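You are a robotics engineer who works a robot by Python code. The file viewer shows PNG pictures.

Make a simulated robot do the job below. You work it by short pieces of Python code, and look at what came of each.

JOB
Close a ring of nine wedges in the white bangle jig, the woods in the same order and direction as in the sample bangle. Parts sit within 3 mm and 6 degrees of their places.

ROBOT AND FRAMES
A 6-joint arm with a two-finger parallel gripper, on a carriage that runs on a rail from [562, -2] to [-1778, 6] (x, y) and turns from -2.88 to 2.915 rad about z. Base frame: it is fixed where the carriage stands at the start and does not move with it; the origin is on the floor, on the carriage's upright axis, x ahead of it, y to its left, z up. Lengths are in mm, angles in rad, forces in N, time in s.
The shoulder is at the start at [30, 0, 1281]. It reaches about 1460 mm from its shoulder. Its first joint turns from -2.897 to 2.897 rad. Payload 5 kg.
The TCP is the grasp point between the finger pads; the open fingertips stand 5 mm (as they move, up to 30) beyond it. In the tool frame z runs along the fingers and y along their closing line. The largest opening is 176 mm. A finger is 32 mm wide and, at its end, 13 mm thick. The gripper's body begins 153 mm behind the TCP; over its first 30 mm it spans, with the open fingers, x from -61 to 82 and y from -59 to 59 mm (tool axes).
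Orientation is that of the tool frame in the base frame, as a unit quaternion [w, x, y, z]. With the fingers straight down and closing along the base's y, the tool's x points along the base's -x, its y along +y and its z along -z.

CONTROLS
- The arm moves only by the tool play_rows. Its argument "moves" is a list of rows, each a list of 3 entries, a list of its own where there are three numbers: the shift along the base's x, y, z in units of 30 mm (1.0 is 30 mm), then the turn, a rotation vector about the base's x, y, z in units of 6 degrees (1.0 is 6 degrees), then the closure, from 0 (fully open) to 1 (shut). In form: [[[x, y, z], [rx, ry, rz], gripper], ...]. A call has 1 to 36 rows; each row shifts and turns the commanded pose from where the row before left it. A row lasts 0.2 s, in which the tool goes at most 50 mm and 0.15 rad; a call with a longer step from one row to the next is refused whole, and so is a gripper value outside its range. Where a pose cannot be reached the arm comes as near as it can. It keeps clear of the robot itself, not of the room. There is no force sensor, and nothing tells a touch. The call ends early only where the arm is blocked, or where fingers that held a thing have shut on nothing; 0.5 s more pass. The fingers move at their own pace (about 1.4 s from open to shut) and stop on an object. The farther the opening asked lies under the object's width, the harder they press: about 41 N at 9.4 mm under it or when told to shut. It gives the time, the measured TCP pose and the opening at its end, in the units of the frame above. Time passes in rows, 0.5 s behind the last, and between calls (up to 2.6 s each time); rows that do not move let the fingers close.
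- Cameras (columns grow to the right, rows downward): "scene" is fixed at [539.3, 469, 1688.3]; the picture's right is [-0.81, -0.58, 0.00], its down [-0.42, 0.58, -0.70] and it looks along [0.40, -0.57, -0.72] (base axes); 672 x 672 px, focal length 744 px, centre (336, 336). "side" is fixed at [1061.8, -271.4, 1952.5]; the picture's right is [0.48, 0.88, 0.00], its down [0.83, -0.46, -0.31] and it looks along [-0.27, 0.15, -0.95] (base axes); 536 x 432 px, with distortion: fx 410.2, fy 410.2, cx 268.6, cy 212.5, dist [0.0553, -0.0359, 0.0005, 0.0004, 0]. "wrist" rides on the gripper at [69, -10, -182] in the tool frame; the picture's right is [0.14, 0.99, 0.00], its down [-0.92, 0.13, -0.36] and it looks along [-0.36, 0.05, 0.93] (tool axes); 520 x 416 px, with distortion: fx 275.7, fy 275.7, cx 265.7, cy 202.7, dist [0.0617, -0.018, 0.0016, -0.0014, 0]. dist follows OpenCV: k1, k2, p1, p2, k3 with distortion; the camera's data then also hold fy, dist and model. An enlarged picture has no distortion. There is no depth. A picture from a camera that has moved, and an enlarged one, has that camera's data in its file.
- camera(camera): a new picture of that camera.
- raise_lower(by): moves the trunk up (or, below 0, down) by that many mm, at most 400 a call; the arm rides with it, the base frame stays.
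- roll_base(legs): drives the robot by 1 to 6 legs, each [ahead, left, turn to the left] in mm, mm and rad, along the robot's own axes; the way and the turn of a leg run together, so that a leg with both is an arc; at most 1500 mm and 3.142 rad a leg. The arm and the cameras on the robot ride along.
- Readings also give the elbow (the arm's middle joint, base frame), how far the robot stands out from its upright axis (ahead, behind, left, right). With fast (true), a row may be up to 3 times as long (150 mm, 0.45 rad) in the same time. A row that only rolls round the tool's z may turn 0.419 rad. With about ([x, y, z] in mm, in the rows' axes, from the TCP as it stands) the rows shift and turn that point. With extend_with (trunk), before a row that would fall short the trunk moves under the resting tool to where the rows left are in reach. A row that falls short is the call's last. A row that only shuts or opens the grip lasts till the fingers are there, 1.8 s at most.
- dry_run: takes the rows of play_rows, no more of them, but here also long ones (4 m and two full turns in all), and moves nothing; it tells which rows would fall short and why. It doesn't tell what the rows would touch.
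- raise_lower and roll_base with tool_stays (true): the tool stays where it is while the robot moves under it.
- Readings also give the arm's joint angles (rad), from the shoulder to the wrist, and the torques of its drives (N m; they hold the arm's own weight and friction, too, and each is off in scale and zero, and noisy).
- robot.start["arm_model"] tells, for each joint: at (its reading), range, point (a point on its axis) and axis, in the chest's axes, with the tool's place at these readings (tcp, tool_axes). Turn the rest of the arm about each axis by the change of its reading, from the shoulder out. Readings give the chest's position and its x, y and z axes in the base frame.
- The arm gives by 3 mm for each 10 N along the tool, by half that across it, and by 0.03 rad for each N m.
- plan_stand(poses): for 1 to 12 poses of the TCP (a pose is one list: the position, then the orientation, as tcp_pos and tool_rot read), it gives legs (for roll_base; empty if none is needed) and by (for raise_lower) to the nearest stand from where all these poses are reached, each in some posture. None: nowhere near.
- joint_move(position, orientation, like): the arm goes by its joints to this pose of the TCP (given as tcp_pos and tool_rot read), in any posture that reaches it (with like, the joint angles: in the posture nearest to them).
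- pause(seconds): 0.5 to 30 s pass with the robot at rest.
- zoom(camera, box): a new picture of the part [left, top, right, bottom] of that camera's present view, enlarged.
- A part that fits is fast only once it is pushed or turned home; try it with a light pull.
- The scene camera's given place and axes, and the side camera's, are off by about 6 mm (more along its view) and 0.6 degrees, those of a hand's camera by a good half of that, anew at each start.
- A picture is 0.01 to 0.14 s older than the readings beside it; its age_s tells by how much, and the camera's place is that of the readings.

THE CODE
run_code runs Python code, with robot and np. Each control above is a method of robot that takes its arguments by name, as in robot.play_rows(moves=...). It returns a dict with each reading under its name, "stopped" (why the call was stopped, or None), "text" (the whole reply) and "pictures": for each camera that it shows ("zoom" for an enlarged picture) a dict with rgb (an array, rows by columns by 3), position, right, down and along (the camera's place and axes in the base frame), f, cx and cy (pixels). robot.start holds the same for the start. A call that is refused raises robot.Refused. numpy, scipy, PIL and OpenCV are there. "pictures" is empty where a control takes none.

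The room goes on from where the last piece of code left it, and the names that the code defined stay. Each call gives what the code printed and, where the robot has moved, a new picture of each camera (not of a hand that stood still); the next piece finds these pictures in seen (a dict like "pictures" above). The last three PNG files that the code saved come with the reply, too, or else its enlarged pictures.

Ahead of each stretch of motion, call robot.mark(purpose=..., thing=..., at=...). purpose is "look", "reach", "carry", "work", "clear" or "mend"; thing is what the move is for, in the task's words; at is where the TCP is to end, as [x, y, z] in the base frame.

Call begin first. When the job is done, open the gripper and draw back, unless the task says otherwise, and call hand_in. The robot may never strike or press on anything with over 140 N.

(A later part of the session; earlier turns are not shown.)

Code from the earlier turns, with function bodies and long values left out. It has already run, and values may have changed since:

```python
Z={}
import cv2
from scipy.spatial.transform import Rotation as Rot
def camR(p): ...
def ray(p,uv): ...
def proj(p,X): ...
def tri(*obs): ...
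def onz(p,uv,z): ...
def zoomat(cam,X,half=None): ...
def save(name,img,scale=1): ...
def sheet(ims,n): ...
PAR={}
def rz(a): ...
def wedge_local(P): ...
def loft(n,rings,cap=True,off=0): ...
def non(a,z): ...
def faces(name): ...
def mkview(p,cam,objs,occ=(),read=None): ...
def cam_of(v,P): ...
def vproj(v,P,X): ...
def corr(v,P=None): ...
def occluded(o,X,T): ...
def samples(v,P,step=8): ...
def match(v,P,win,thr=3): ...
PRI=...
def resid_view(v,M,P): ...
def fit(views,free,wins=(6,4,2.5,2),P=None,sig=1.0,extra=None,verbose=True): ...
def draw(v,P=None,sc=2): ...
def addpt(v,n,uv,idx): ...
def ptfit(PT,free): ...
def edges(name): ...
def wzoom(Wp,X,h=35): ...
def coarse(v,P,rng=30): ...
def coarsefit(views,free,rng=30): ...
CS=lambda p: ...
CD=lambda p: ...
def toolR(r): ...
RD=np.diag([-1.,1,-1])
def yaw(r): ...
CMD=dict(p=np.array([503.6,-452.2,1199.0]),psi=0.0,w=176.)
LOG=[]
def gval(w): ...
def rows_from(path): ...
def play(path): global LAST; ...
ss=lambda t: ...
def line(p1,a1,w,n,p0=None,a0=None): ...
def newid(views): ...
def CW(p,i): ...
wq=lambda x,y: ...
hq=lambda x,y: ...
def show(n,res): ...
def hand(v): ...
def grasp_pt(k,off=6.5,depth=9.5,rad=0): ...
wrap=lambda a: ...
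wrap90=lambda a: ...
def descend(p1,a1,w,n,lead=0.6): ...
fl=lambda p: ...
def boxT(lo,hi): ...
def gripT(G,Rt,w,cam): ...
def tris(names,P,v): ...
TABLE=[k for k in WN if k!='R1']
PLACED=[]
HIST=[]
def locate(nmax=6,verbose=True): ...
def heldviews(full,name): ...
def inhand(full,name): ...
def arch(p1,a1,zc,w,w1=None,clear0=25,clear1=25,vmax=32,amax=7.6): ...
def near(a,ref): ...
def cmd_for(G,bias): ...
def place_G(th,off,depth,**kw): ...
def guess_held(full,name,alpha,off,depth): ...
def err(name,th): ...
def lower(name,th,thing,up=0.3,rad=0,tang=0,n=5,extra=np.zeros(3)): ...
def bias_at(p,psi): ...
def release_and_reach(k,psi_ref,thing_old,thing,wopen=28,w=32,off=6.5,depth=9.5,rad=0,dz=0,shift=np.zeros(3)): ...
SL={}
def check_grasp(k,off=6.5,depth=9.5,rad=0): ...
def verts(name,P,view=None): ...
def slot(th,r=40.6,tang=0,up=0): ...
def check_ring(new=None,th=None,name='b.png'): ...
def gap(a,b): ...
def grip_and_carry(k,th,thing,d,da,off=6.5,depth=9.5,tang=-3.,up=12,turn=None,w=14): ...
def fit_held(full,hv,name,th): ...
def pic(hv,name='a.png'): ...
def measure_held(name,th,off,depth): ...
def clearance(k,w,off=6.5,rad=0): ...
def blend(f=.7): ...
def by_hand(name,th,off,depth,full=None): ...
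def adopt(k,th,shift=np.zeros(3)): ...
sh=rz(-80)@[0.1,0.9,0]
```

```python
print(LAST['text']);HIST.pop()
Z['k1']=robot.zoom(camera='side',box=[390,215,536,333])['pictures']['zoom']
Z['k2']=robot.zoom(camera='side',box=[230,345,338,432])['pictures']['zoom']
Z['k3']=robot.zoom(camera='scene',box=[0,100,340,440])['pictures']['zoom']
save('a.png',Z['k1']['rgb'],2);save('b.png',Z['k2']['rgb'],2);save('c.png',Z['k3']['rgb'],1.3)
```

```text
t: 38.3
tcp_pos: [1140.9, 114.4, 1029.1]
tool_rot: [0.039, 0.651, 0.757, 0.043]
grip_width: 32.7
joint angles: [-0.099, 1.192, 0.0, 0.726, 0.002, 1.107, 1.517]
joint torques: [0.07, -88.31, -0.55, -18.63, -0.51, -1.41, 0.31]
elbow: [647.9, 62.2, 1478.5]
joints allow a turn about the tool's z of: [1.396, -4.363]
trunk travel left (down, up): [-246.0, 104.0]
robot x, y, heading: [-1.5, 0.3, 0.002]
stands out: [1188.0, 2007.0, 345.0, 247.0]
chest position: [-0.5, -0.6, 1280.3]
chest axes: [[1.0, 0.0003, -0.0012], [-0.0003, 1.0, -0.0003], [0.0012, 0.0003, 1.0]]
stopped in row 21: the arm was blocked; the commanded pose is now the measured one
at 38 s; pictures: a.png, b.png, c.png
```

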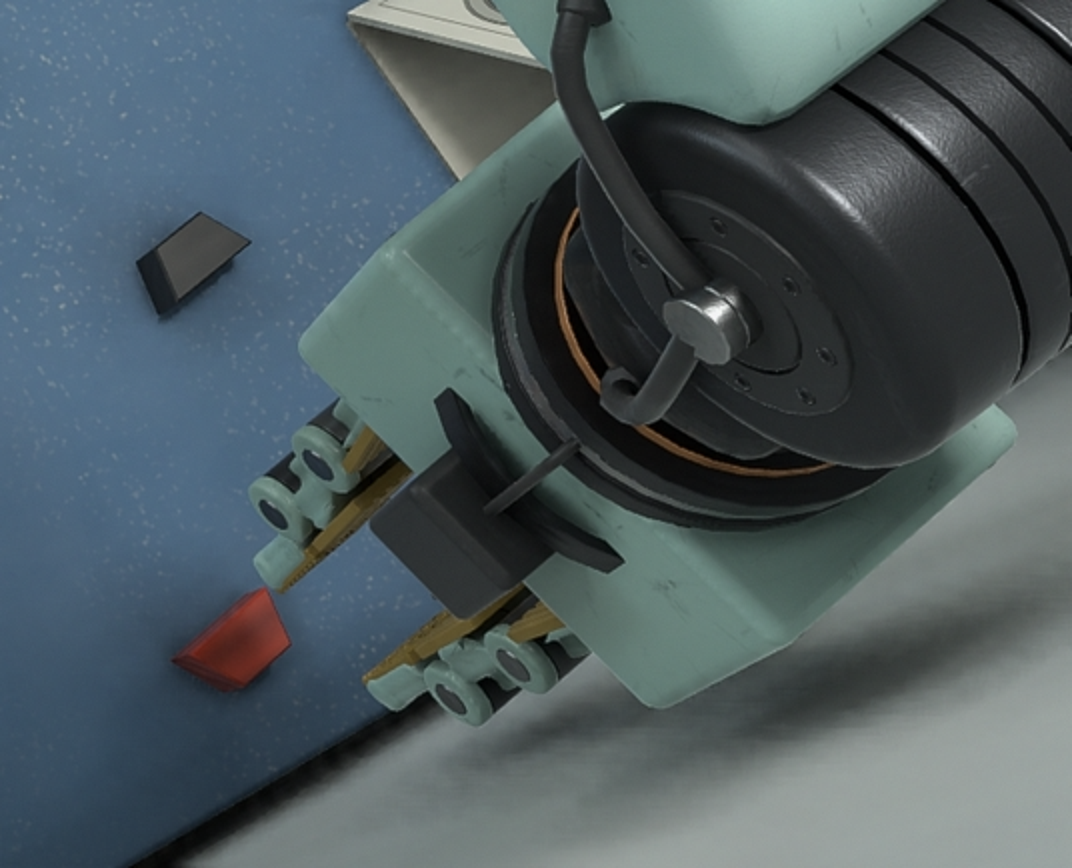

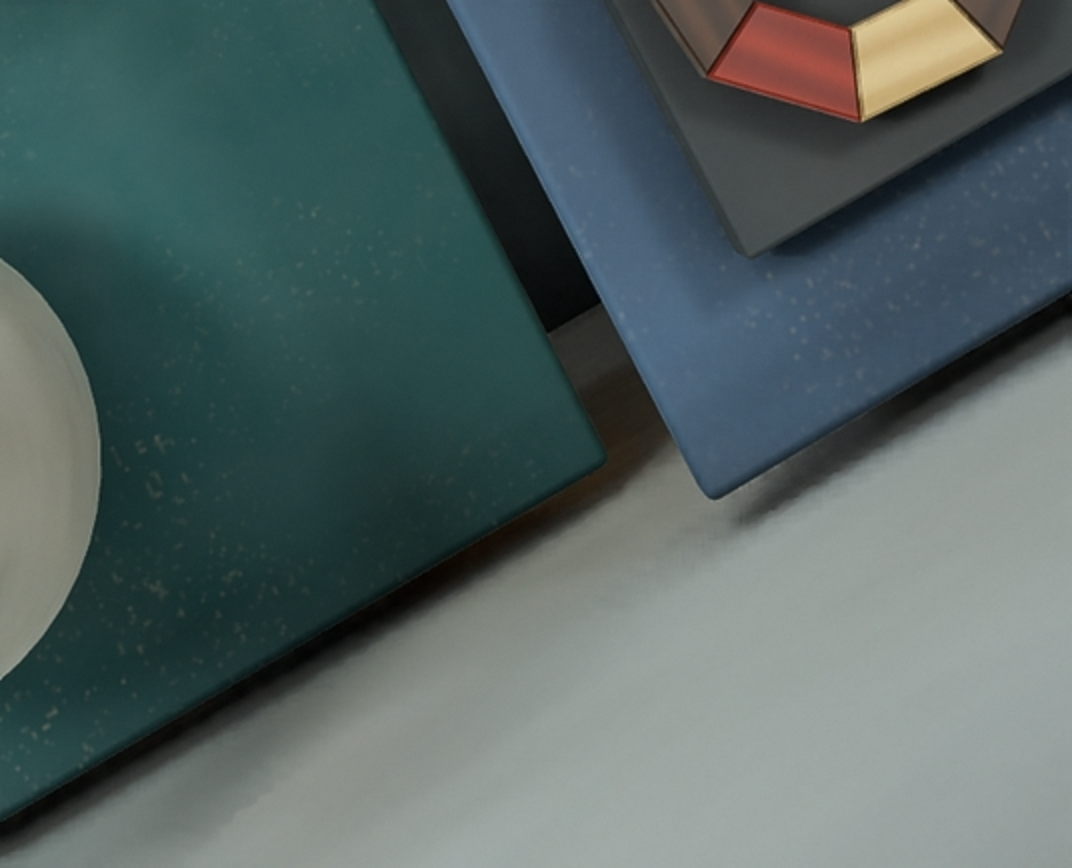

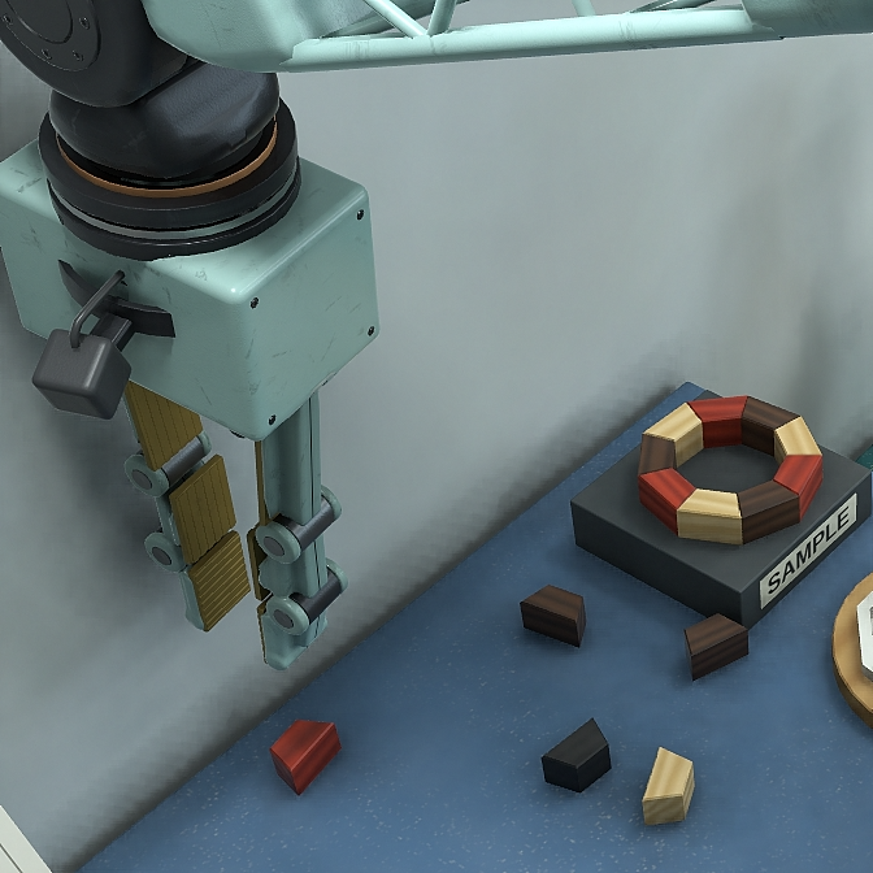

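```python
c=CD(Z['k2']);print('wall foot',onz(c,(549/2,332/2),0),onz(c,(598/2,304/2),0),'table corner',onz(c,(713/2,499/2),902))
Rt=toolR(LAST);tp=np.array(LAST['tcp_pos'])
for x in(-61,61):
    for z in(-153,-250): print((x,59,z),tp+Rt@[x,59,z])
c=CD(Z['k1']);c3=CS(Z['k3'])
for n,a,b in(('-x -y top',(392,248),(368,190)),('-x -y bottom',(299,350),(378,335))):
    X,e=tri((c,np.array(a)/2),(c3,np.array(b)/1.3));print(n,X,np.round(e,1),Rt.T@(X-tp))
for n,a,z in(('-x +y top',(780,648),-240),('-x +y bottom',(655,708),-155),('+x +y top',(1017,435),-240),('grey box',(460,620),-200),('grey box',(370,520),-200)):
    o,d=ray(c,np.array(a)/2);o=Rt.T@(o-tp);d=Rt.T@d;L=o+d*(z-o[2])/d[2];print(n,L,tp+Rt@L)
for c_,r_ in LOG: print(r_['t'],r_['tcp_pos'],r_['joint torques'],r_['chest position'],r_['chest axes'][0],r_['robot x, y, heading'])
```

```text
wall foot [1189.62 -267.7     0.  ] [1189.95 -242.91    0.  ] table corner [1181.39 -254.04  902.  ]
(-61, 59, -153) [1190.37   60.68 1188.09]
(-61, 59, -250) [1179.21   59.29 1284.44]
(61, 59, -153) [1172.12  181.31 1187.72]
(61, 59, -250) [1160.97  179.92 1284.06]
-x -y top [1055.94   63.15 1264.91] [1.5 1.5] [ -38.69  -63.75 -244.73]
-x -y bottom [1066.4    63.59 1190.86] [0.5 0.5] [ -39.59  -61.98 -169.97]
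-x +y top [ -38.29   53.02 -240.  ] [1171.09   80.99 1273.74]
-x +y bottom [ -31.85   54.53 -155.  ] [1181.38   88.81 1189.47]
+x +y top [  39.    52.7 -240. ] [1159.22  157.37 1273.47]
grey box [ -71.12    8.83 -200.  ] [1137.21   42.53 1228.99]
grey box [ -69.93  -20.46 -200.  ] [1108.26   39.34 1225.6 ]
4.7 [900.5, 7.7, 991.8] [0.4, -71.55, -0.08, -14.63, -0.61, -0.12, 0.24] [-0.9, -1.1, 1280.9] [1.0, -0.0001, 0.0001] [2.3, 1.3, -0.001]
7.0 [902.1, -0.6, 942.7] [-0.34, -74.12, -0.47, -13.53, -0.49, -0.19, 0.25] [-0.7, -1.0, 1280.8] [1.0, 0.0, 0.0] [2.3, 1.3, -0.001]
9.6 [947.0, -163.8, 968.2] [1.5, -78.43, -0.73, -15.6, -0.6, -0.16, 0.16] [-0.6, -1.0, 1280.8] [1.0, 0.0, -0.0001] [2.3, 1.3, -0.001]
10.8 [946.7, -165.1, 955.0] [0.18, -76.33, 0.34, -14.1, -0.52, -0.37, 0.29] [-0.8, -1.0, 1280.9] [1.0, 0.0, 0.0001] [2.3, 1.3, -0.001]
11.6 [946.8, -165.6, 953.2] [0.28, -78.26, 1.03, -15.52, -0.51, -0.35, 0.19] [-0.8, -1.0, 1280.8] [1.0, 0.0, 0.0001] [2.3, 1.3, -0.001]
15.5 [1026.3, 93.1, 943.1] [1.09, -82.45, -0.6, -16.73, -0.51, -0.36, 0.17] [-0.8, -1.0, 1280.9] [1.0, 0.0, 0.0001] [2.3, 1.3, -0.001]
16.2 [1026.7, 90.2, 942.0] [1.07, -81.72, -0.2, -17.73, -0.69, -0.22, 0.32] [-0.7, -1.0, 1280.8] [1.0, 0.0, 0.0] [2.3, 1.3, -0.001]
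20.2 [930.4, -193.6, 966.2] [1.5, -76.22, 0.6, -15.7, -0.55, -0.34, 0.15] [-0.7, -1.0, 1280.9] [1.0, 0.0, 0.0] [2.3, 1.3, -0.001]
21.4 [934.0, -189.7, 957.3] [0.39, -77.0, -0.47, -14.86, -0.66, -0.26, 0.31] [-0.7, -1.0, 1280.8] [1.0, 0.0, 0.0] [2.3, 1.3, -0.001]
22.2 [933.8, -189.7, 957.1] [1.0, -78.16, -0.22, -14.98, -0.62, -0.15, 0.2] [-0.7, -1.0, 1280.8] [1.0, 0.0, 0.0] [2.3, 1.3, -0.001]
25.8 [958.7, -61.4, 941.6] [0.72, -79.34, -0.15, -14.97, -0.56, -0.34, 0.24] [-0.6, -1.0, 1280.9] [1.0, 0.0, 0.0] [2.3, 1.3, -0.001]
26.6 [958.6, -61.3, 941.8] [0.37, -77.96, 0.07, -15.07, -0.55, -0.24, 0.27] [-0.7, -1.0, 1280.8] [1.0, 0.0, 0.0] [2.3, 1.3, -0.001]
31.7 [903.9, -199.3, 966.6] [1.05, -75.77, 0.61, -15.38, -0.52, -0.35, 0.21] [-0.9, -1.0, 1280.9] [1.0, 0.0, 0.0001] [2.3, 1.3, -0.001]
32.8 [907.3, -199.8, 956.7] [0.33, -76.09, -0.87, -15.02, -0.49, -0.15, 0.19] [-0.7, -1.0, 1280.8] [1.0, 0.0, 0.0] [2.3, 1.3, -0.001]
33.7 [908.1, -199.5, 955.8] [0.31, -76.05, -0.14, -14.94, -0.5, -0.28, 0.18] [-0.7, -1.0, 1280.8] [1.0, 0.0, 0.0] [2.3, 1.3, -0.001]
38.3 [1140.9, 114.4, 1029.1] [0.07, -88.31, -0.55, -18.63, -0.51, -1.41, 0.31] [-0.5, -0.6, 1280.3] [1.0, 0.0003, -0.0012] [-1.5, 0.3, 0.002]
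at 38 s; pictures: none, as the robot has not moved
```

```python
Ex=lambda v:Rot.from_rotvec(np.radians(v)).as_matrix()
def Rof(psi,lean): return Ex(lean)@rz(psi)@RD
def split(R):
    z=R[:,2];ax=np.cross([0,0,-1.],z);s=np.linalg.norm(ax);lean=np.degrees(np.arcsin(s))*ax/max(s,1e-12)
    M=Ex(lean).T@R@RD.T;return np.degrees(np.arctan2(M[1,0],M[0,0])),lean
ps,ln=split(toolR(LAST));CMD.update(p=np.array(LAST['tcp_pos'],float),psi=ps,lean=ln);print(CMD)
def rows_from(path):
    rows=[];p=CMD['p'];R=Rof(CMD['psi'],CMD['lean'])
    for e in path:
        q,b,w=e[:3];R2=Rof(b,e[3] if len(e)>3 else CMD['lean'])
        rows.append([[float(x) for x in (np.array(q)-p)/30],[float(round(x,9)) for x in np.degrees(Rot.from_matrix(R2@R.T).as_rotvec())/6],gval(w)]);p=np.array(q,float);R=R2
    return rows
HULL=np.array([[x,y,z] for x in(-43,43) for y in(-60,60) for z in(-153,-250)]+[[x,y,z] for x in(-76,105) for y in(-30,30) for z in(-165,-235)]+[[x,y,z] for x in(-22,22) for y in(-44,44) for z in(-15,-75)])
def reachx(path): return np.array([(HULL@Rof(e[1],e[3] if len(e)>3 else CMD['lean']).T+e[0]).max(0)[:2] for e in path])
def play(path,xmax=1180):
    global LAST
    m=reachx(path).max(0);assert m[0]<xmax and m[1]<275,m
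    r=robot.play_rows(moves=rows_from(path));e=path[-1];CMD.update(p=np.array(e[0],float),psi=e[1],w=e[2],lean=np.array(e[3]) if len(e)>3 else CMD['lean']);LAST=r;LOG.append((dict(CMD),r))
    dr=np.degrees(Rot.from_matrix(toolR(r)@Rof(CMD['psi'],CMD['lean']).T).as_rotvec())
    print('t',r['t'],'stopped',r['stopped'],'cmd',CMD['p'],round(e[1],2),'read-cmd',np.array(r['tcp_pos'])-CMD['p'],dr,'grip',r['grip_width'])
    assert r['stopped'] is None,r['text']
    return r
x,y,al=PAR['R3'];a1=near(al+90,-80);LEAN=9*(rz(al)@[0,1,0]);R=Rof(a1,LEAN);print(PAR['R3'],R[:,2])
Gt=grasp_pt('R3',6.5,9.5,rad=-.6);p1=Gt-27*R[:,2]-bias_at(Gt+[0,0,27],a1)
path=descend(p1,a1,30,9,lead=.4);l0=CMD['lean'];path=[(*e,l0+(LEAN-l0)*ss(min(1,(i+1)/9/.35))) for i,e in enumerate(path)]
print(reachx([(CMD['p'],CMD['psi'],30)]+path).T,p1)
print(robot.dry_run(moves=rows_from(path))['text'])
m=reachx([(CMD['p'],CMD['psi'],30)]+path)[:,0];assert (np.diff(m)<.01).all() and m[0]-m[-1]>8
robot.mark(purpose='mend',thing='red wedge',at=fl(p1))
r=play(path,xmax=1190);print(r['joint torques'])
full,vs=locate();HIST.pop();G,ps,Rt=hand(full);print('to go',rz(al).T@(Gt-G))
hv=heldviews(full,'R3');pic(hv)
```

```text
{'p': array([1140.9,  114.4, 1029.1]), 'psi': np.float64(-81.38932170325667), 'w': 32, 'lean': array([ 0.82, -6.6 ,  0.  ])}
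[1141.07  108.92 -170.51] [ 0.15  0.03 -0.99]
[[1188.66 1186.41 1182.64 1180.93 1180.61 1180.61 1180.61 1180.61 1180.61 1180.61]
 [ 220.32  219.97  219.29  218.91  218.93  218.93  218.93  218.93  218.93  218.93]] [1136.44  114.74  941.3 ]
every row is in reach
t 40.5 stopped None cmd [1136.44  114.74  941.3 ] -80.51 read-cmd [-1.14 -2.24 -4.4 ] [-0.26  1.16  0.83] grip 29.0
[0.99, -88.91, 0.04, -18.99, -0.45, -0.73, 0.16]
n 441 median res 0.106 rms 0.16
G [1137.82  111.69  910.99] -79.88 G-cmd [ 1.39 -3.06 -3.31] 0.63 tilt [7.77 1.3 ] dcam [ 0.36  0.69  0.42  0.07 -0.02  0.01]
to go [-3.35 -3.24  3.8 ]
at 41 s; pictures: scene, wrist, side, a.png
```

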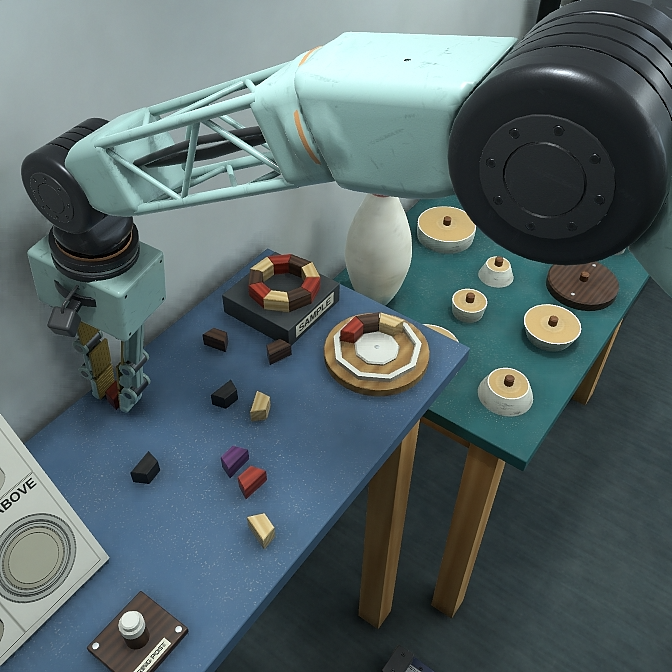

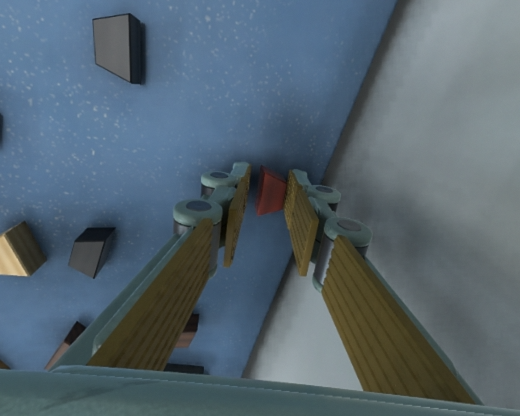

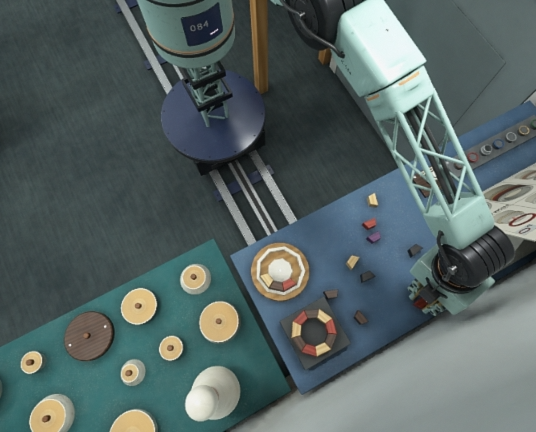

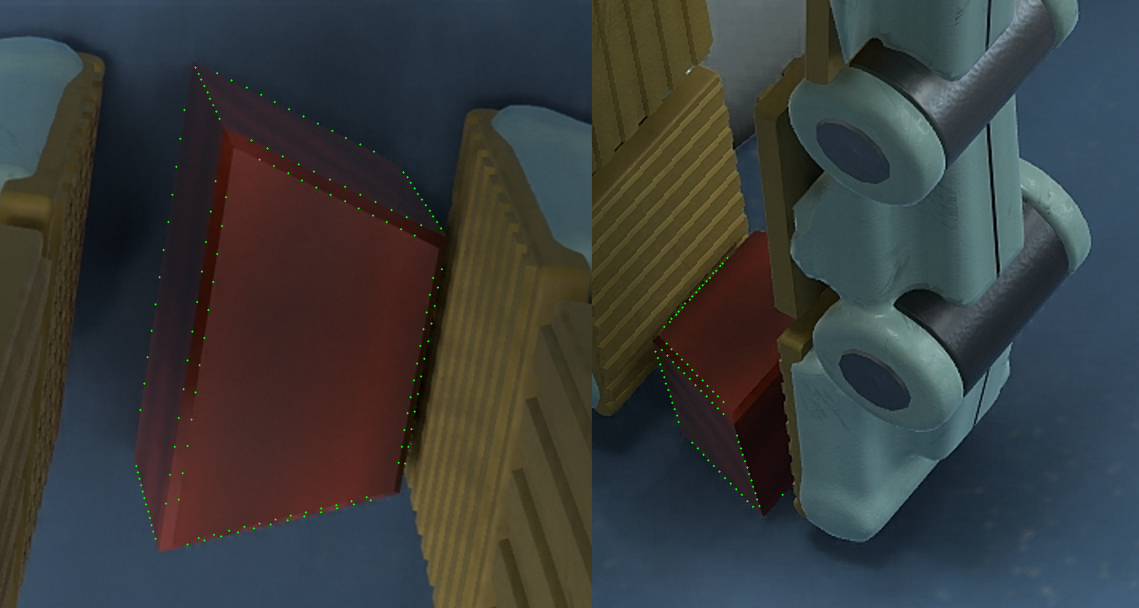

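```python
ps_r,ln_r=split(toolR(LAST));ps_v,ln_v=split(Rt);print(ps_r,ln_r,ps_v,ln_v)
CMD.update(psi=(ps_r+ps_v)/2,lean=(ln_r+ln_v)/2);CMD['p']=G-27*Rt[:,2]-bias_at(G+[0,0,27],CMD['psi']);print(CMD,np.array(LAST['tcp_pos'])-CMD['p'])
NOLD=len(HIST)
def hb(h): return h['G']-h['cmd']['p']-27*Rof(h['cmd']['psi'],h['cmd'].get('lean',np.zeros(3)))[:,2]
def bias_at(p,psi):
    def feat(p,psi,new):
        R=rz(psi)@RD;d=(np.array(p)-[930,-100,950])/100;A=np.zeros((3,17));A[:,:3]=np.eye(3)*3;A[:,3:5]=R[:,:2]*2;A[:,14:]=np.eye(3)*.8*new
        for i in range(3):A[i,5+3*i:8+3*i]=d*.4
        return A
    A=np.vstack([feat(h['cmd']['p'],h['cmd']['psi'],i>=NOLD) for i,h in enumerate(HIST)]);b=np.concatenate([hb(h) for h in HIST])
    x=np.linalg.solve(A.T@A/.16+np.eye(17),A.T@b/.16);return feat(p,psi,1)@x
p1=Gt-27*R[:,2]-bias_at(Gt+[0,0,27],a1);l0=CMD['lean']
path=[(*e,l0+(LEAN-l0)*min(1,(i+1)/1.5)) for i,e in enumerate(line(p1,a1,30,2))];path+=[(p1,a1,25,LEAN),(p1,a1,13,LEAN)]
print(reachx([(CMD['p'],CMD['psi'],30)]+path).T)
robot.mark(purpose='reach',thing='red wedge',at=fl(p1))
r=play(path,xmax=1182);print(r['joint torques'])
TABLE.remove('R3')
full,vs=locate();G,ps,Rt=hand(full);print('to go',rz(al).T@(Gt-G))
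PAR['R3h']=np.r_[PAR['R3'],PAR['zt'],0,0];hv=heldviews(full,'R3h');pic(hv)
```

```text
-79.6699749654097 [ 1.35 -7.7   0.  ] -79.872882631875 [ 1.3  -7.79  0.  ]
{'p': array([1134.18,  111.08,  937.58]), 'psi': np.float64(-79.77142879864235), 'w': 30, 'lean': array([ 1.32, -7.74,  0.  ])} [ 1.12  1.42 -0.68]
[[1179.69 1179.72 1180.61 1180.61 1180.61]
 [ 215.89  217.34  218.93  218.93  218.93]]
t 42.2 stopped None cmd [1136.44  114.74  941.3 ] -80.51 read-cmd [-1.04  0.86  0.3 ] [ 0.17 -0.19 -0.04] grip 19.5
[0.75, -88.41, 0.12, -19.26, -0.46, -0.86, 0.29]
n 342 median res 0.113 rms 0.159
G [1140.37  115.47  914.54] -80.65 G-cmd [3.94 0.73 0.25] -0.14 tilt [8.93 1.67] dcam [ 1.89  0.46  0.55 -0.02  0.04  0.09]
to go [-0.21  0.07  0.25]
at 42 s; pictures: scene, wrist, side, a.png
```

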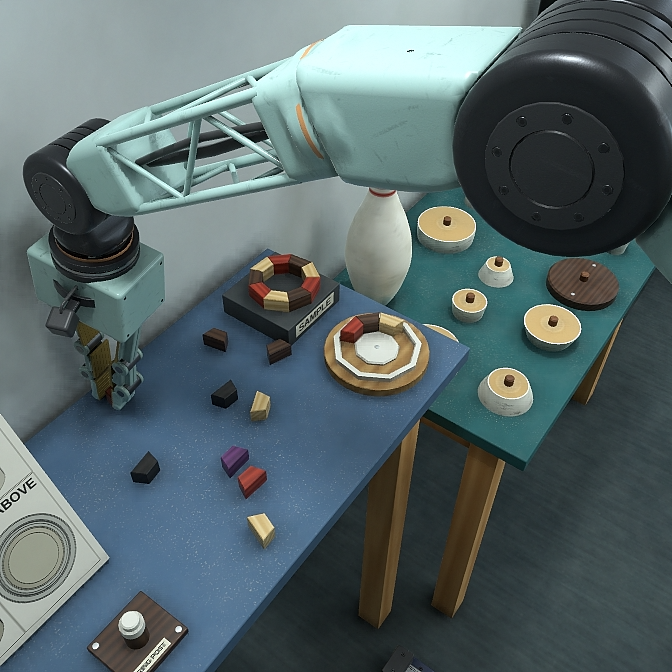

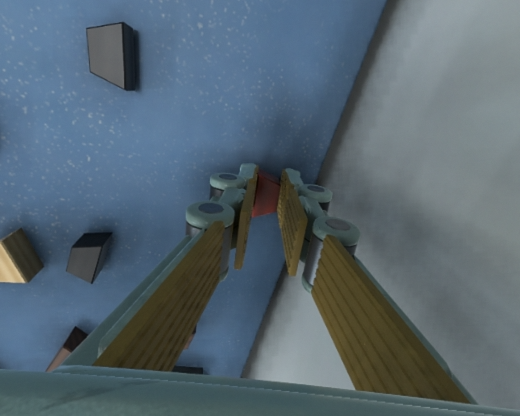

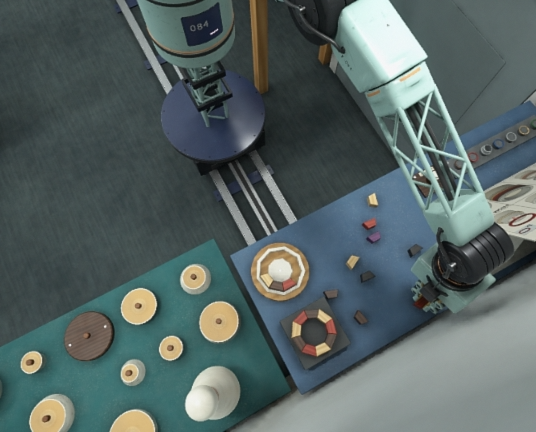

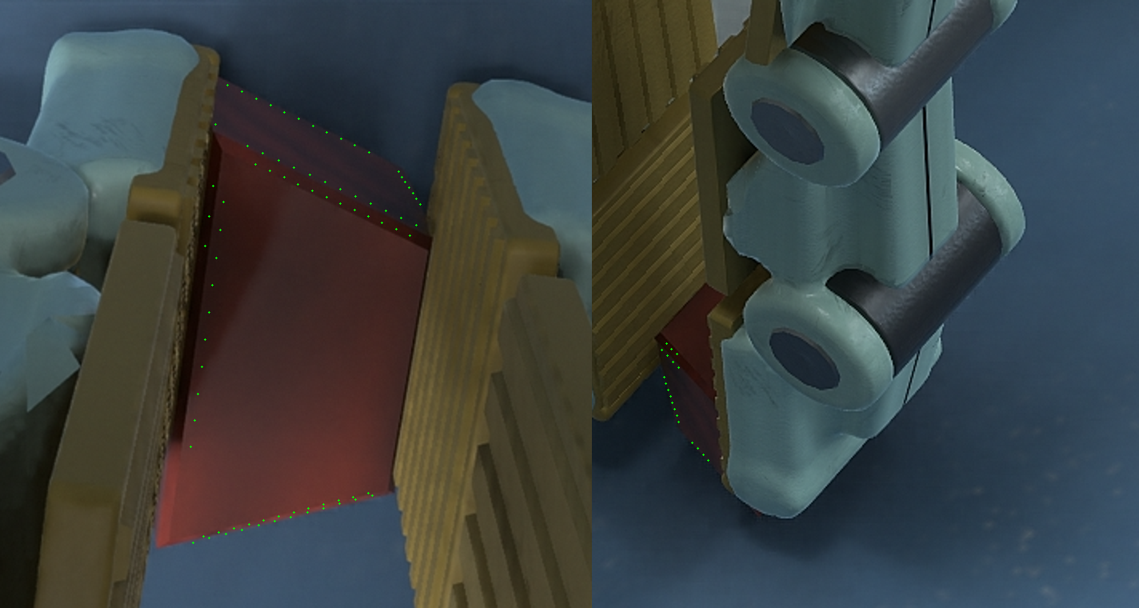

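```python
def free_held(full,name):
    hv=heldviews(full,name);PRI[name]=(PAR[name].copy(),np.array([3,3,1,2,3,8.]))
    for v in hv:v['gw']=20.2
    sd=fit(hv,[name],wins=(8,6,4,3,2));print(PAR[name],'sd',sd[name],'inhand',inhand(full,name));pic(hv);return hv
def wT(name):
    p=PAR[name];return np.array([p[0],p[1],p[3]]),rz(p[2])@Ex([p[4],p[5],0])
def rel(full,name):
    G,_,Rt=hand(full);c,Rw=wT(name);return Rt.T@(c-G),Rt.T@Rw
def setrel(full,name,re):
    G,_,Rt=hand(full);c=G+Rt@re[0];Rw=Rt@re[1];z=Rw[:,2];ax=np.cross([0,0,1.],z);s=np.linalg.norm(ax);lv=np.degrees(np.arcsin(s))*ax/max(s,1e-12)
    M=Ex(lv).T@Rw;a=np.degrees(np.arctan2(M[1,0],M[0,0]));l=rz(a).T@lv;PAR[name]=np.array([c[0],c[1],a,c[2],l[0],l[1]])
free_held(full,'R3h');re=rel(full,'R3h')
c,a=slot(-120)
robot.mark(purpose='carry',thing='red wedge',at=fl(c+[0,0,39]))
r=play(line(CMD['p']+[-8,-3,26],CMD['psi'],13,3),xmax=1182)
full,vs=locate();setrel(full,'R3h',re);print(PAR['R3h']);free_held(full,'R3h');
```

```text
n 73 median res 0.242 rms 0.357
[1141.42  109.06 -170.97  902.91   -1.39    0.35] sd [0.45 0.22 0.3  0.59 0.36 0.83] inhand (array([-6.97,  1.37, -9.41]), np.float64(-0.3221897142938701))
t 43.4 stopped None cmd [1128.44  111.74  967.3 ] -80.51 read-cmd [-1.04 -0.54  0.5 ] [-0.01  0.13 -0.13] grip 19.5
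n 462 median res 0.125 rms 0.333
G [1132.04  112.29  940.3 ] -80.64 G-cmd [3.61 0.55 0.  ] -0.13 tilt [8.75 1.39] dcam [ 1.39 -0.55  0.66  0.06  0.05 -0.03]
[1133.06  105.83 -170.97  928.69   -1.14    0.12]
n 78 median res 0.189 rms 0.495
[1133.83  105.35 -171.03  927.29   -0.66    1.25] sd [0.35 0.19 0.25 0.48 0.29 0.65] inhand (array([-7.38,  1.42, -7.99]), np.float64(-0.3851862717084913))
at 43 s; pictures: scene, wrist, side, a.png
```

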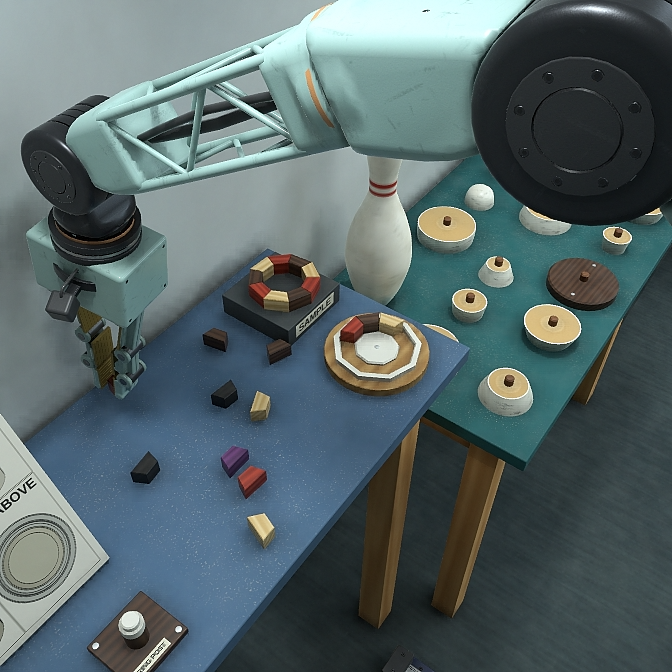

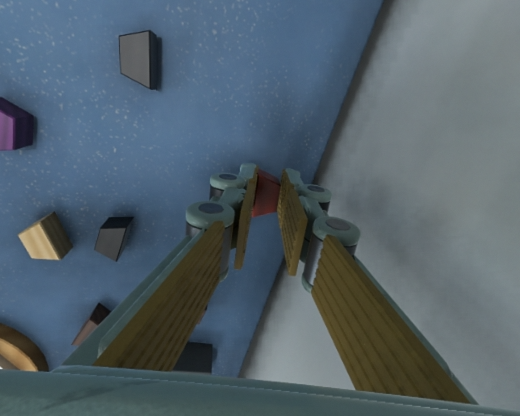

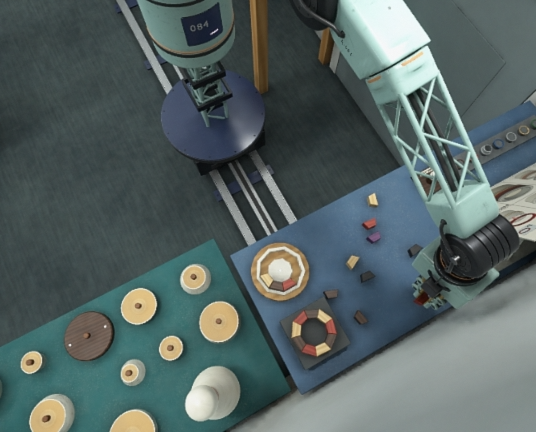

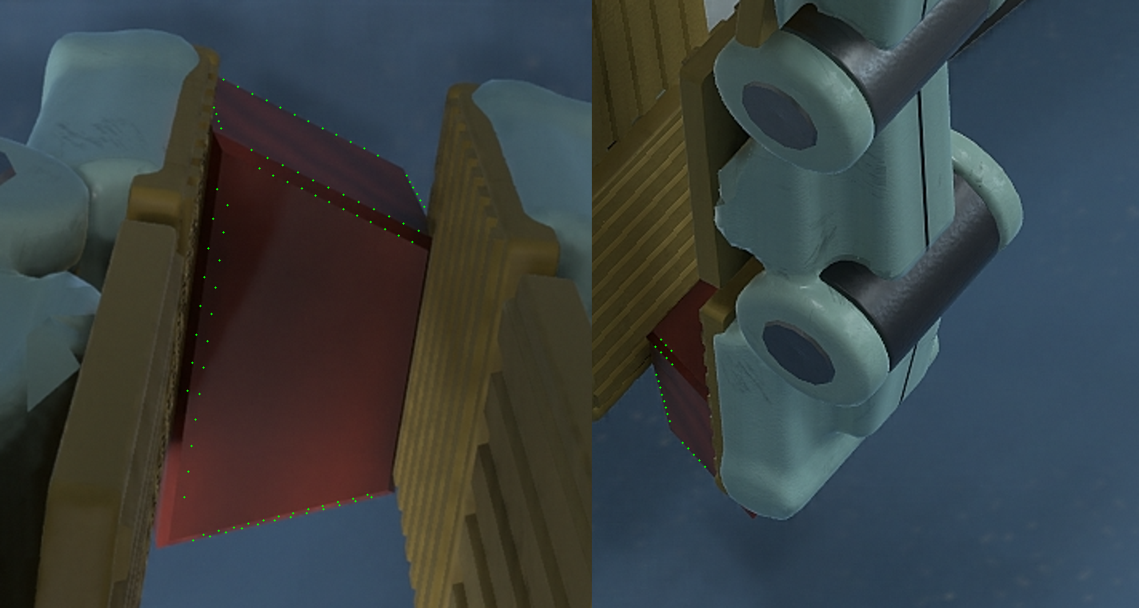

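```python
PAR['R3h']=np.r_[PAR['R3']+[.25,0,-.15],PAR['zt'],0,.4];re=rel(HIST[-2]['full'],'R3h')
def cmd_rel(re,c,a):
    Rt=rz(a)@re[1].T;G=c-Rt@re[0];ps,ln=split(Rt);return G-27*Rt[:,2]-bias_at(G+[0,0,27],ps),ps,ln
c,a=slot(-120,tang=-3.5,up=13);p1,a1,l1=cmd_rel(re,c,a);print(p1,a1,l1)
path=arch(p1,a1,1000,13,clear0=3,clear1=13);a0=CMD['psi'];l0=CMD['lean']
path=[(*e,l0+(l1-l0)*(e[1]-a0)/(a1-a0)) for e in path];print(reachx(path).T);print(robot.dry_run(moves=rows_from(path))['text'])
robot.mark(purpose='carry',thing='red wedge',at=fl(p1-[0,0,13]))
r=play(path,xmax=1176)
full,vs=locate();setrel(full,'R3h',re);err('R3h',-120);hv=heldviews(full,'R3h');pic(hv,'b.png');free_held(full,'R3h');err('R3h',-120);
```

```text
[ 875.39 -191.47  968.91] -30.33922174614941 [ 7.63 -4.23  0.  ]
[[1172.26 1168.81 1161.97 1152.13 1140.95 1127.65 1112.55 1095.97 1078.23 1059.7  1040.78 1021.9  1005.21  990.53  977.06  965.25  955.59  948.53  944.56
   943.83  943.83]
 [ 215.48  210.99  202.07  189.17  172.73  153.18  130.96  106.54   80.43   53.17   25.36   -2.37  -29.32  -54.79  -78.04  -98.29 -114.79 -126.79 -133.53
  -134.75 -134.75]]
every row is in reach
t 48.1 stopped None cmd [ 875.39 -191.47  968.91] -30.34 read-cmd [-0.49  0.97 -0.61] [-0.14 -0.16 -0.15] grip 19.5
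n 927 median res 0.079 rms 0.28
G [ 876.14 -187.5   941.7 ] -30.5 G-cmd [ 0.75  3.97 -0.2 ] -0.16 tilt [4.37 7.46] dcam [-0.1  -0.9   0.88  0.02  0.06 -0.05]
R3h vs slot: radial -0.62 tang(ccw) -4.33 up 13.18 yaw -0.18 tilt [ 0.18 -0.04]
n 87 median res 0.243 rms 0.522
[ 881.76 -190.83 -120.99  930.36   -0.93    0.33] sd [0.12 0.11 0.27 0.17 0.23 0.41] inhand (array([-6.87,  1.34, -9.69]), np.float64(-0.48689700152303317))
R3h vs slot: radial -0.82 tang(ccw) -4.44 up 13.20 yaw -0.66 tilt [-0.93  0.33]
at 48 s; pictures: scene, wrist, side, b.png, a.png
```

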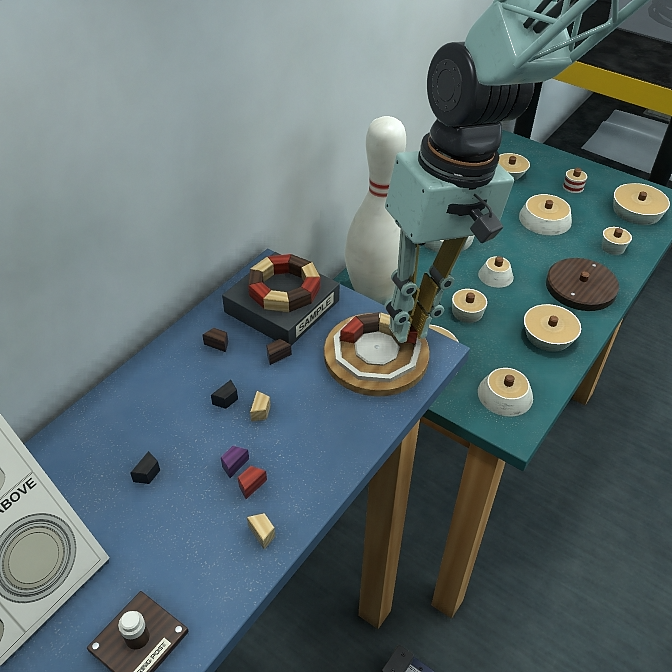

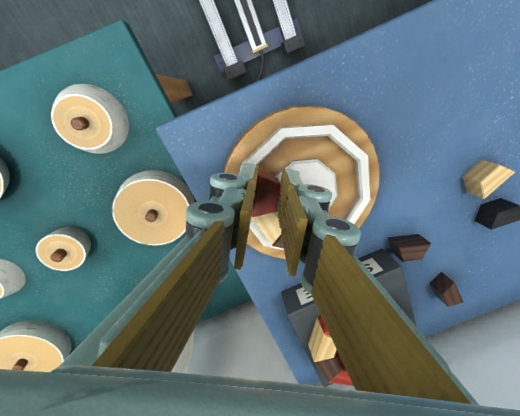

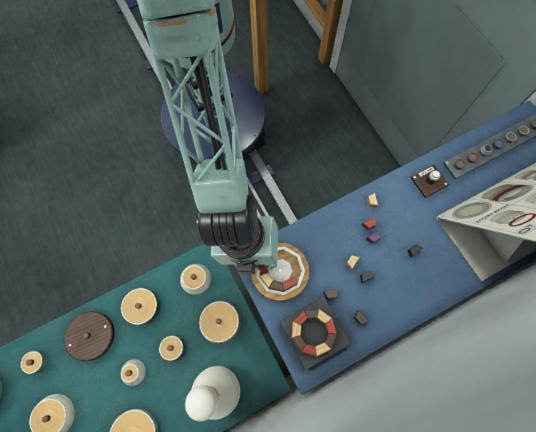

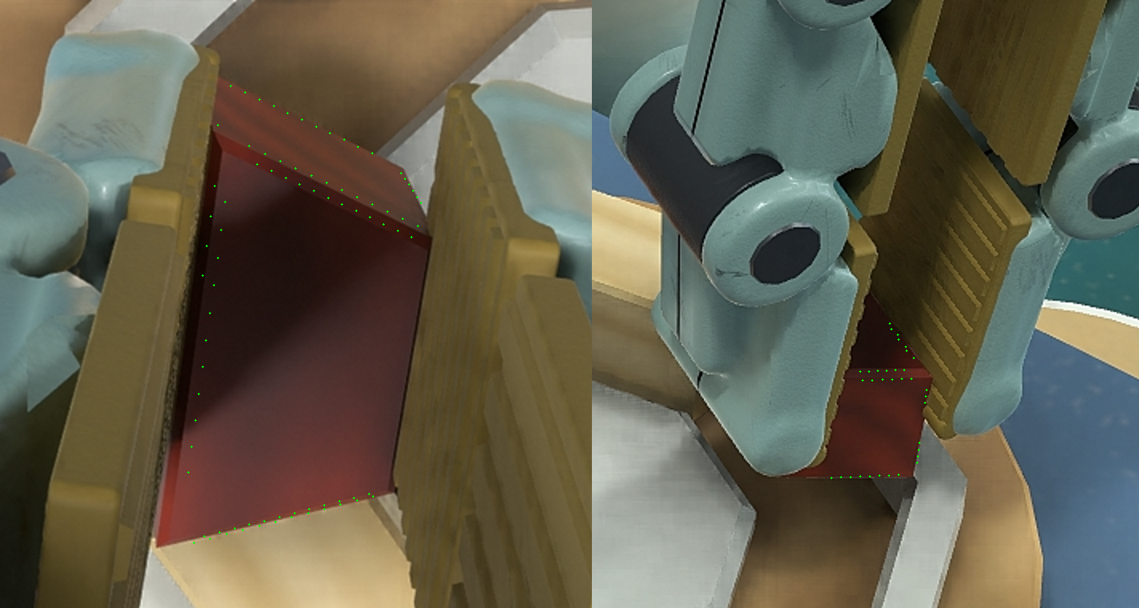

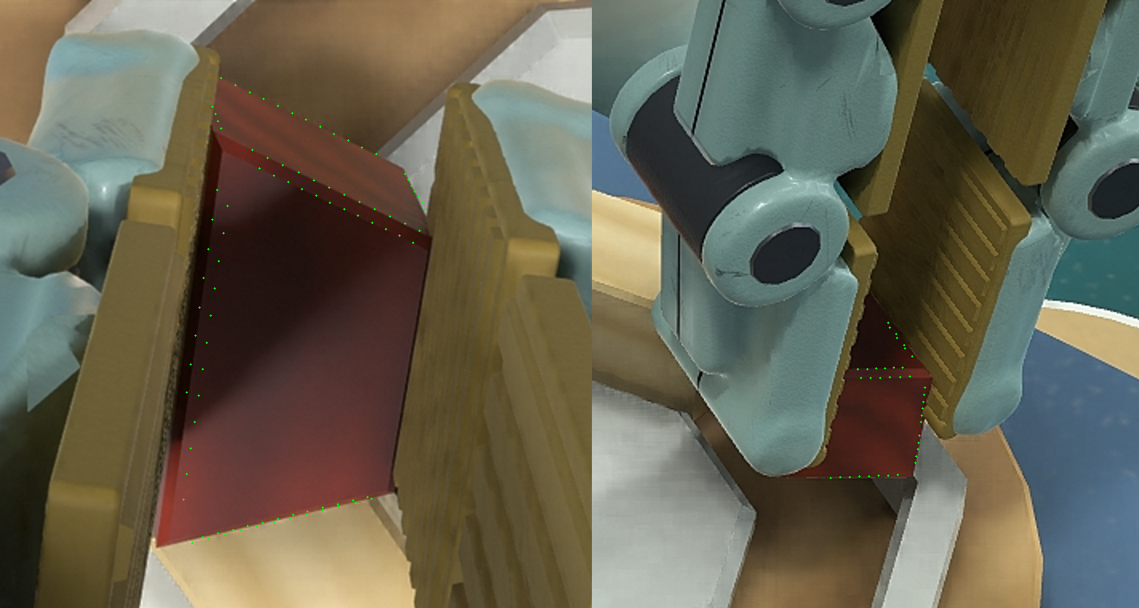

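```python
pf=PAR['R3h'].copy();setrel(full,'R3h',re);PAR['R3h']=(PAR['R3h']+pf)/2;re=rel(full,'R3h')
def blend(f=.6):
    e=f*(hb(HIST[-1])-bias_at(CMD['p'],CMD['psi']));print('blend',e);return e
r=lower('R3h',-120,'red wedge',tang=0.1,up=.4,extra=blend());print(r['joint torques'])
full,vs=locate();setrel(full,'R3h',re);err('R3h',-120);print(gap('M1j','R3h'));hv=heldviews(full,'R3h');pic(hv)
```

```text
blend [-0.07  0.18  0.03]
t 49.5 stopped None cmd [ 878.83 -194.17  956.15] -29.92 read-cmd [-2.03  0.67 -0.45] [-0.1  -0.04  0.03] grip 19.5
[0.02, -73.03, -0.64, -13.46, -0.38, -0.21, 0.27]
n 908 median res 0.086 rms 0.304
G [ 879.1  -190.1   928.58] -30.01 G-cmd [ 0.27  4.08 -0.57] -0.09 tilt [4.29 7.48] dcam [ 0.3  -0.94  0.71  0.11  0.06  0.03]
R3h vs slot: radial -0.02 tang(ccw) -0.53 up 0.06 yaw 0.07 tilt [-0.39  0.12]
[0.29 0.35]
at 49 s; pictures: scene, wrist, side, a.png
```

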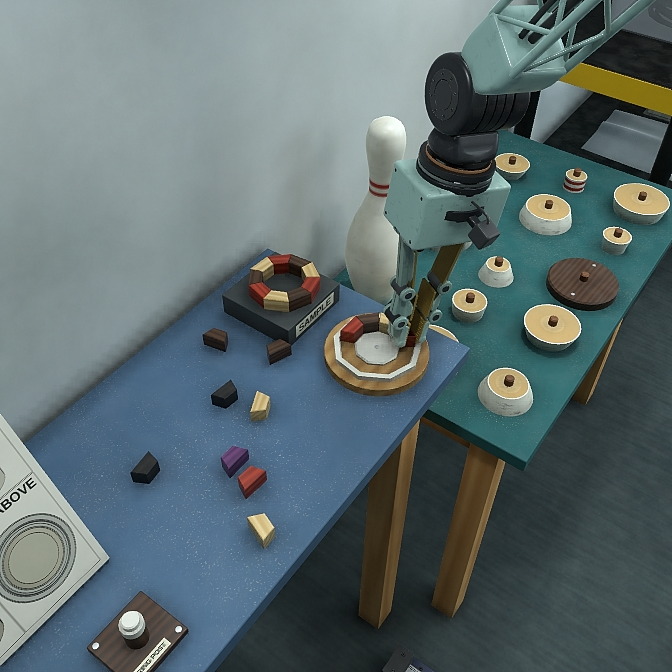

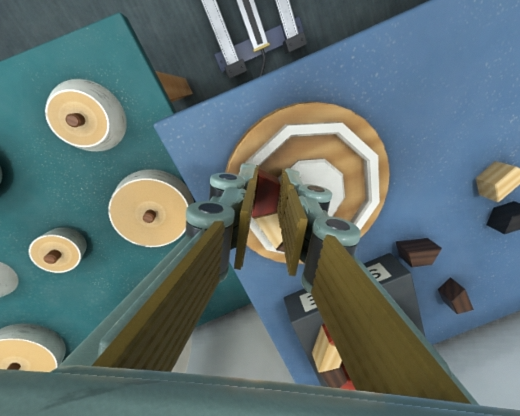

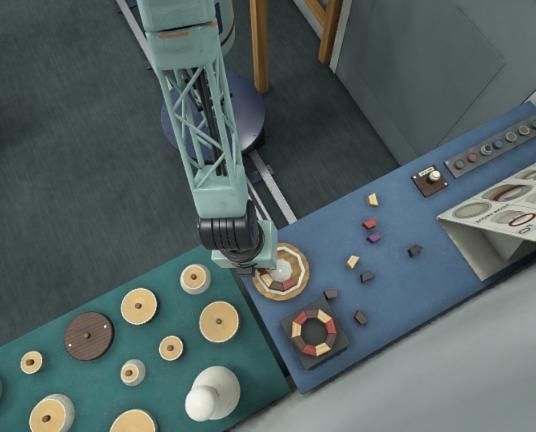

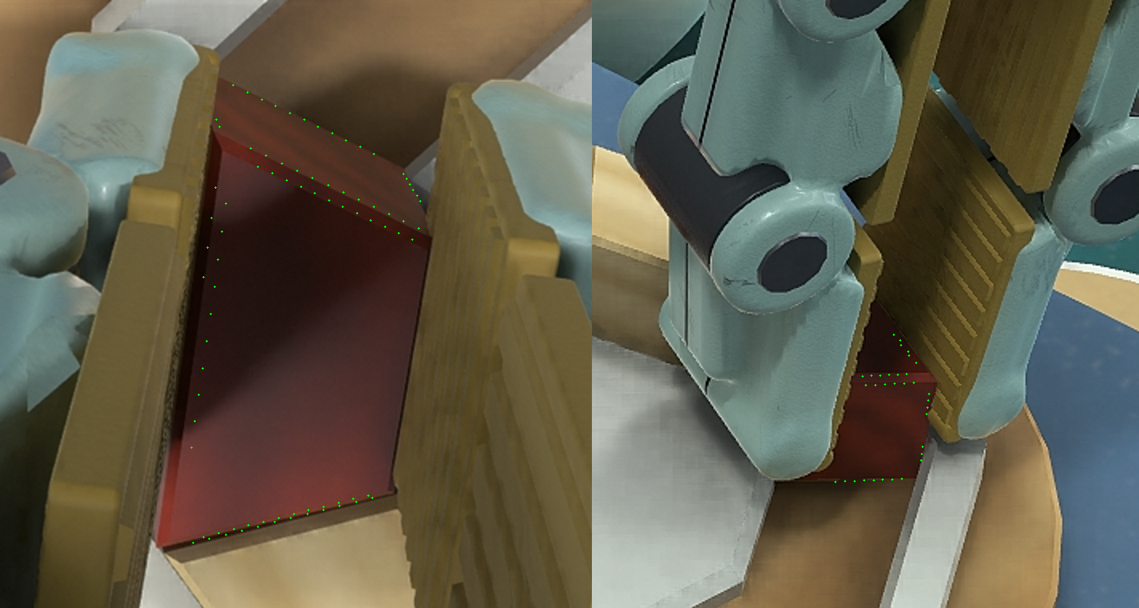

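```python
ringp=np.array([onz(CD(Z['d2']),q,958) for q in[(208,101),(284,95),(347,141),(370,218),(341,291),(271,326),(195,303),(147,236),(153,156)]]);print('sample centre',ringp.mean(0))
def knuckle_clear(k,w,off=6.5):
    x,y,a=PAR[k];pts=np.array([[s*(w/2+u),v-off,0] for s in(1,-1) for u in np.linspace(0,27,8) for v in np.linspace(-22,22,23)])@rz(a).T+[x,y,0]
    return min(-cv2.pointPolygonTest(ringp[:,:2].astype(np.float32),(float(p[0]),float(p[1])),True) for p in pts)
print(knuckle_clear('B1',27),knuckle_clear('B2',28),clearance('B1',27));assert knuckle_clear('B1',27)>6
def release_and_reach(k,psi_ref,thing_old,thing,wopen=28,w=28,off=6.5,depth=9.5,rad=0,dz=0,shift=np.zeros(3),zc=1000,zv=970):
    p=CMD['p']+[0,0,dz]+shift
    Gt=grasp_pt(k,off,depth,rad);a1=near(PAR[k][2]+90,psi_ref);p1=cmd_for(Gt,bias_at(Gt+[0,0,27],a1))
    robot.mark(purpose='clear',thing=thing_old,at=fl(p))
    play(([(p,CMD['psi'],CMD['w'])]*2 if np.abs(p-CMD['p']).max()>0 else [])+[(p,CMD['psi'],wopen)])
    assert LAST['grip_width']>wopen-3
    robot.mark(purpose='reach',thing=thing,at=fl(p1))
    path=arch(p1,a1,zc,wopen,w,clear0=20,clear1=max(zv-p1[2],5));L=np.linalg.norm((p1-p)[:2]);l0=CMD['lean']
    return play([(*e,l0*np.linalg.norm((p1-e[0])[:2])/L) for e in path])
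r=release_and_reach('B1',-110,'red wedge','brown wedge',wopen=27,w=27,zc=1005,zv=982)
adopt('R3',-120)
d,da=check_grasp('B1');check_ring();
```

```text
sample centre [1073.49 -163.65  958.  ]
13.961573341662655 29.644556199978148 [('box', 5.3), ('B2', 39.3)]
t 50.6 stopped None cmd [ 878.83 -194.17  956.15] -29.92 read-cmd [-2.13  0.67 -0.25] [-0.13 -0.15  0.02] grip 27.4
t 55.1 stopped None cmd [1021.44  -69.22  942.15] -109.58 read-cmd [-1.64  0.42 -0.85] [0.12 0.23 0.04] grip 27.4
n 507 median res 0.114 rms 0.17
G [1019.5   -69.5   913.63] -109.59 G-cmd [-1.94 -0.28 -1.53] -0.01 tilt [-0.29  0.12] dcam [ 0.22  0.15  1.25  0.06  0.07 -0.  ]
to go (radial,tang,up) [-0.91 -0.35  1.16] yaw 0.01
n 1133 median res 0.09 rms 0.21
jig moved [-0.01  0.01  0.02]
R1j 0 rad,tang,up [ 0.37 -0.32  0.08] yaw -0.14 tilt [-0.02 -0.07]
B3j -40 rad,tang,up [0.24 0.21 0.07] yaw -0.08 tilt [-0.1   0.02]
M1j -80 rad,tang,up [-0.17 -0.57  0.09] yaw -0.20 tilt [0.09 0.28]
R3j -120 rad,tang,up [-0.56 -0.66 -0.68] yaw 0.27 tilt [-0.07 -0.64]
at 55 s; pictures: scene, wrist, side, b.png
```

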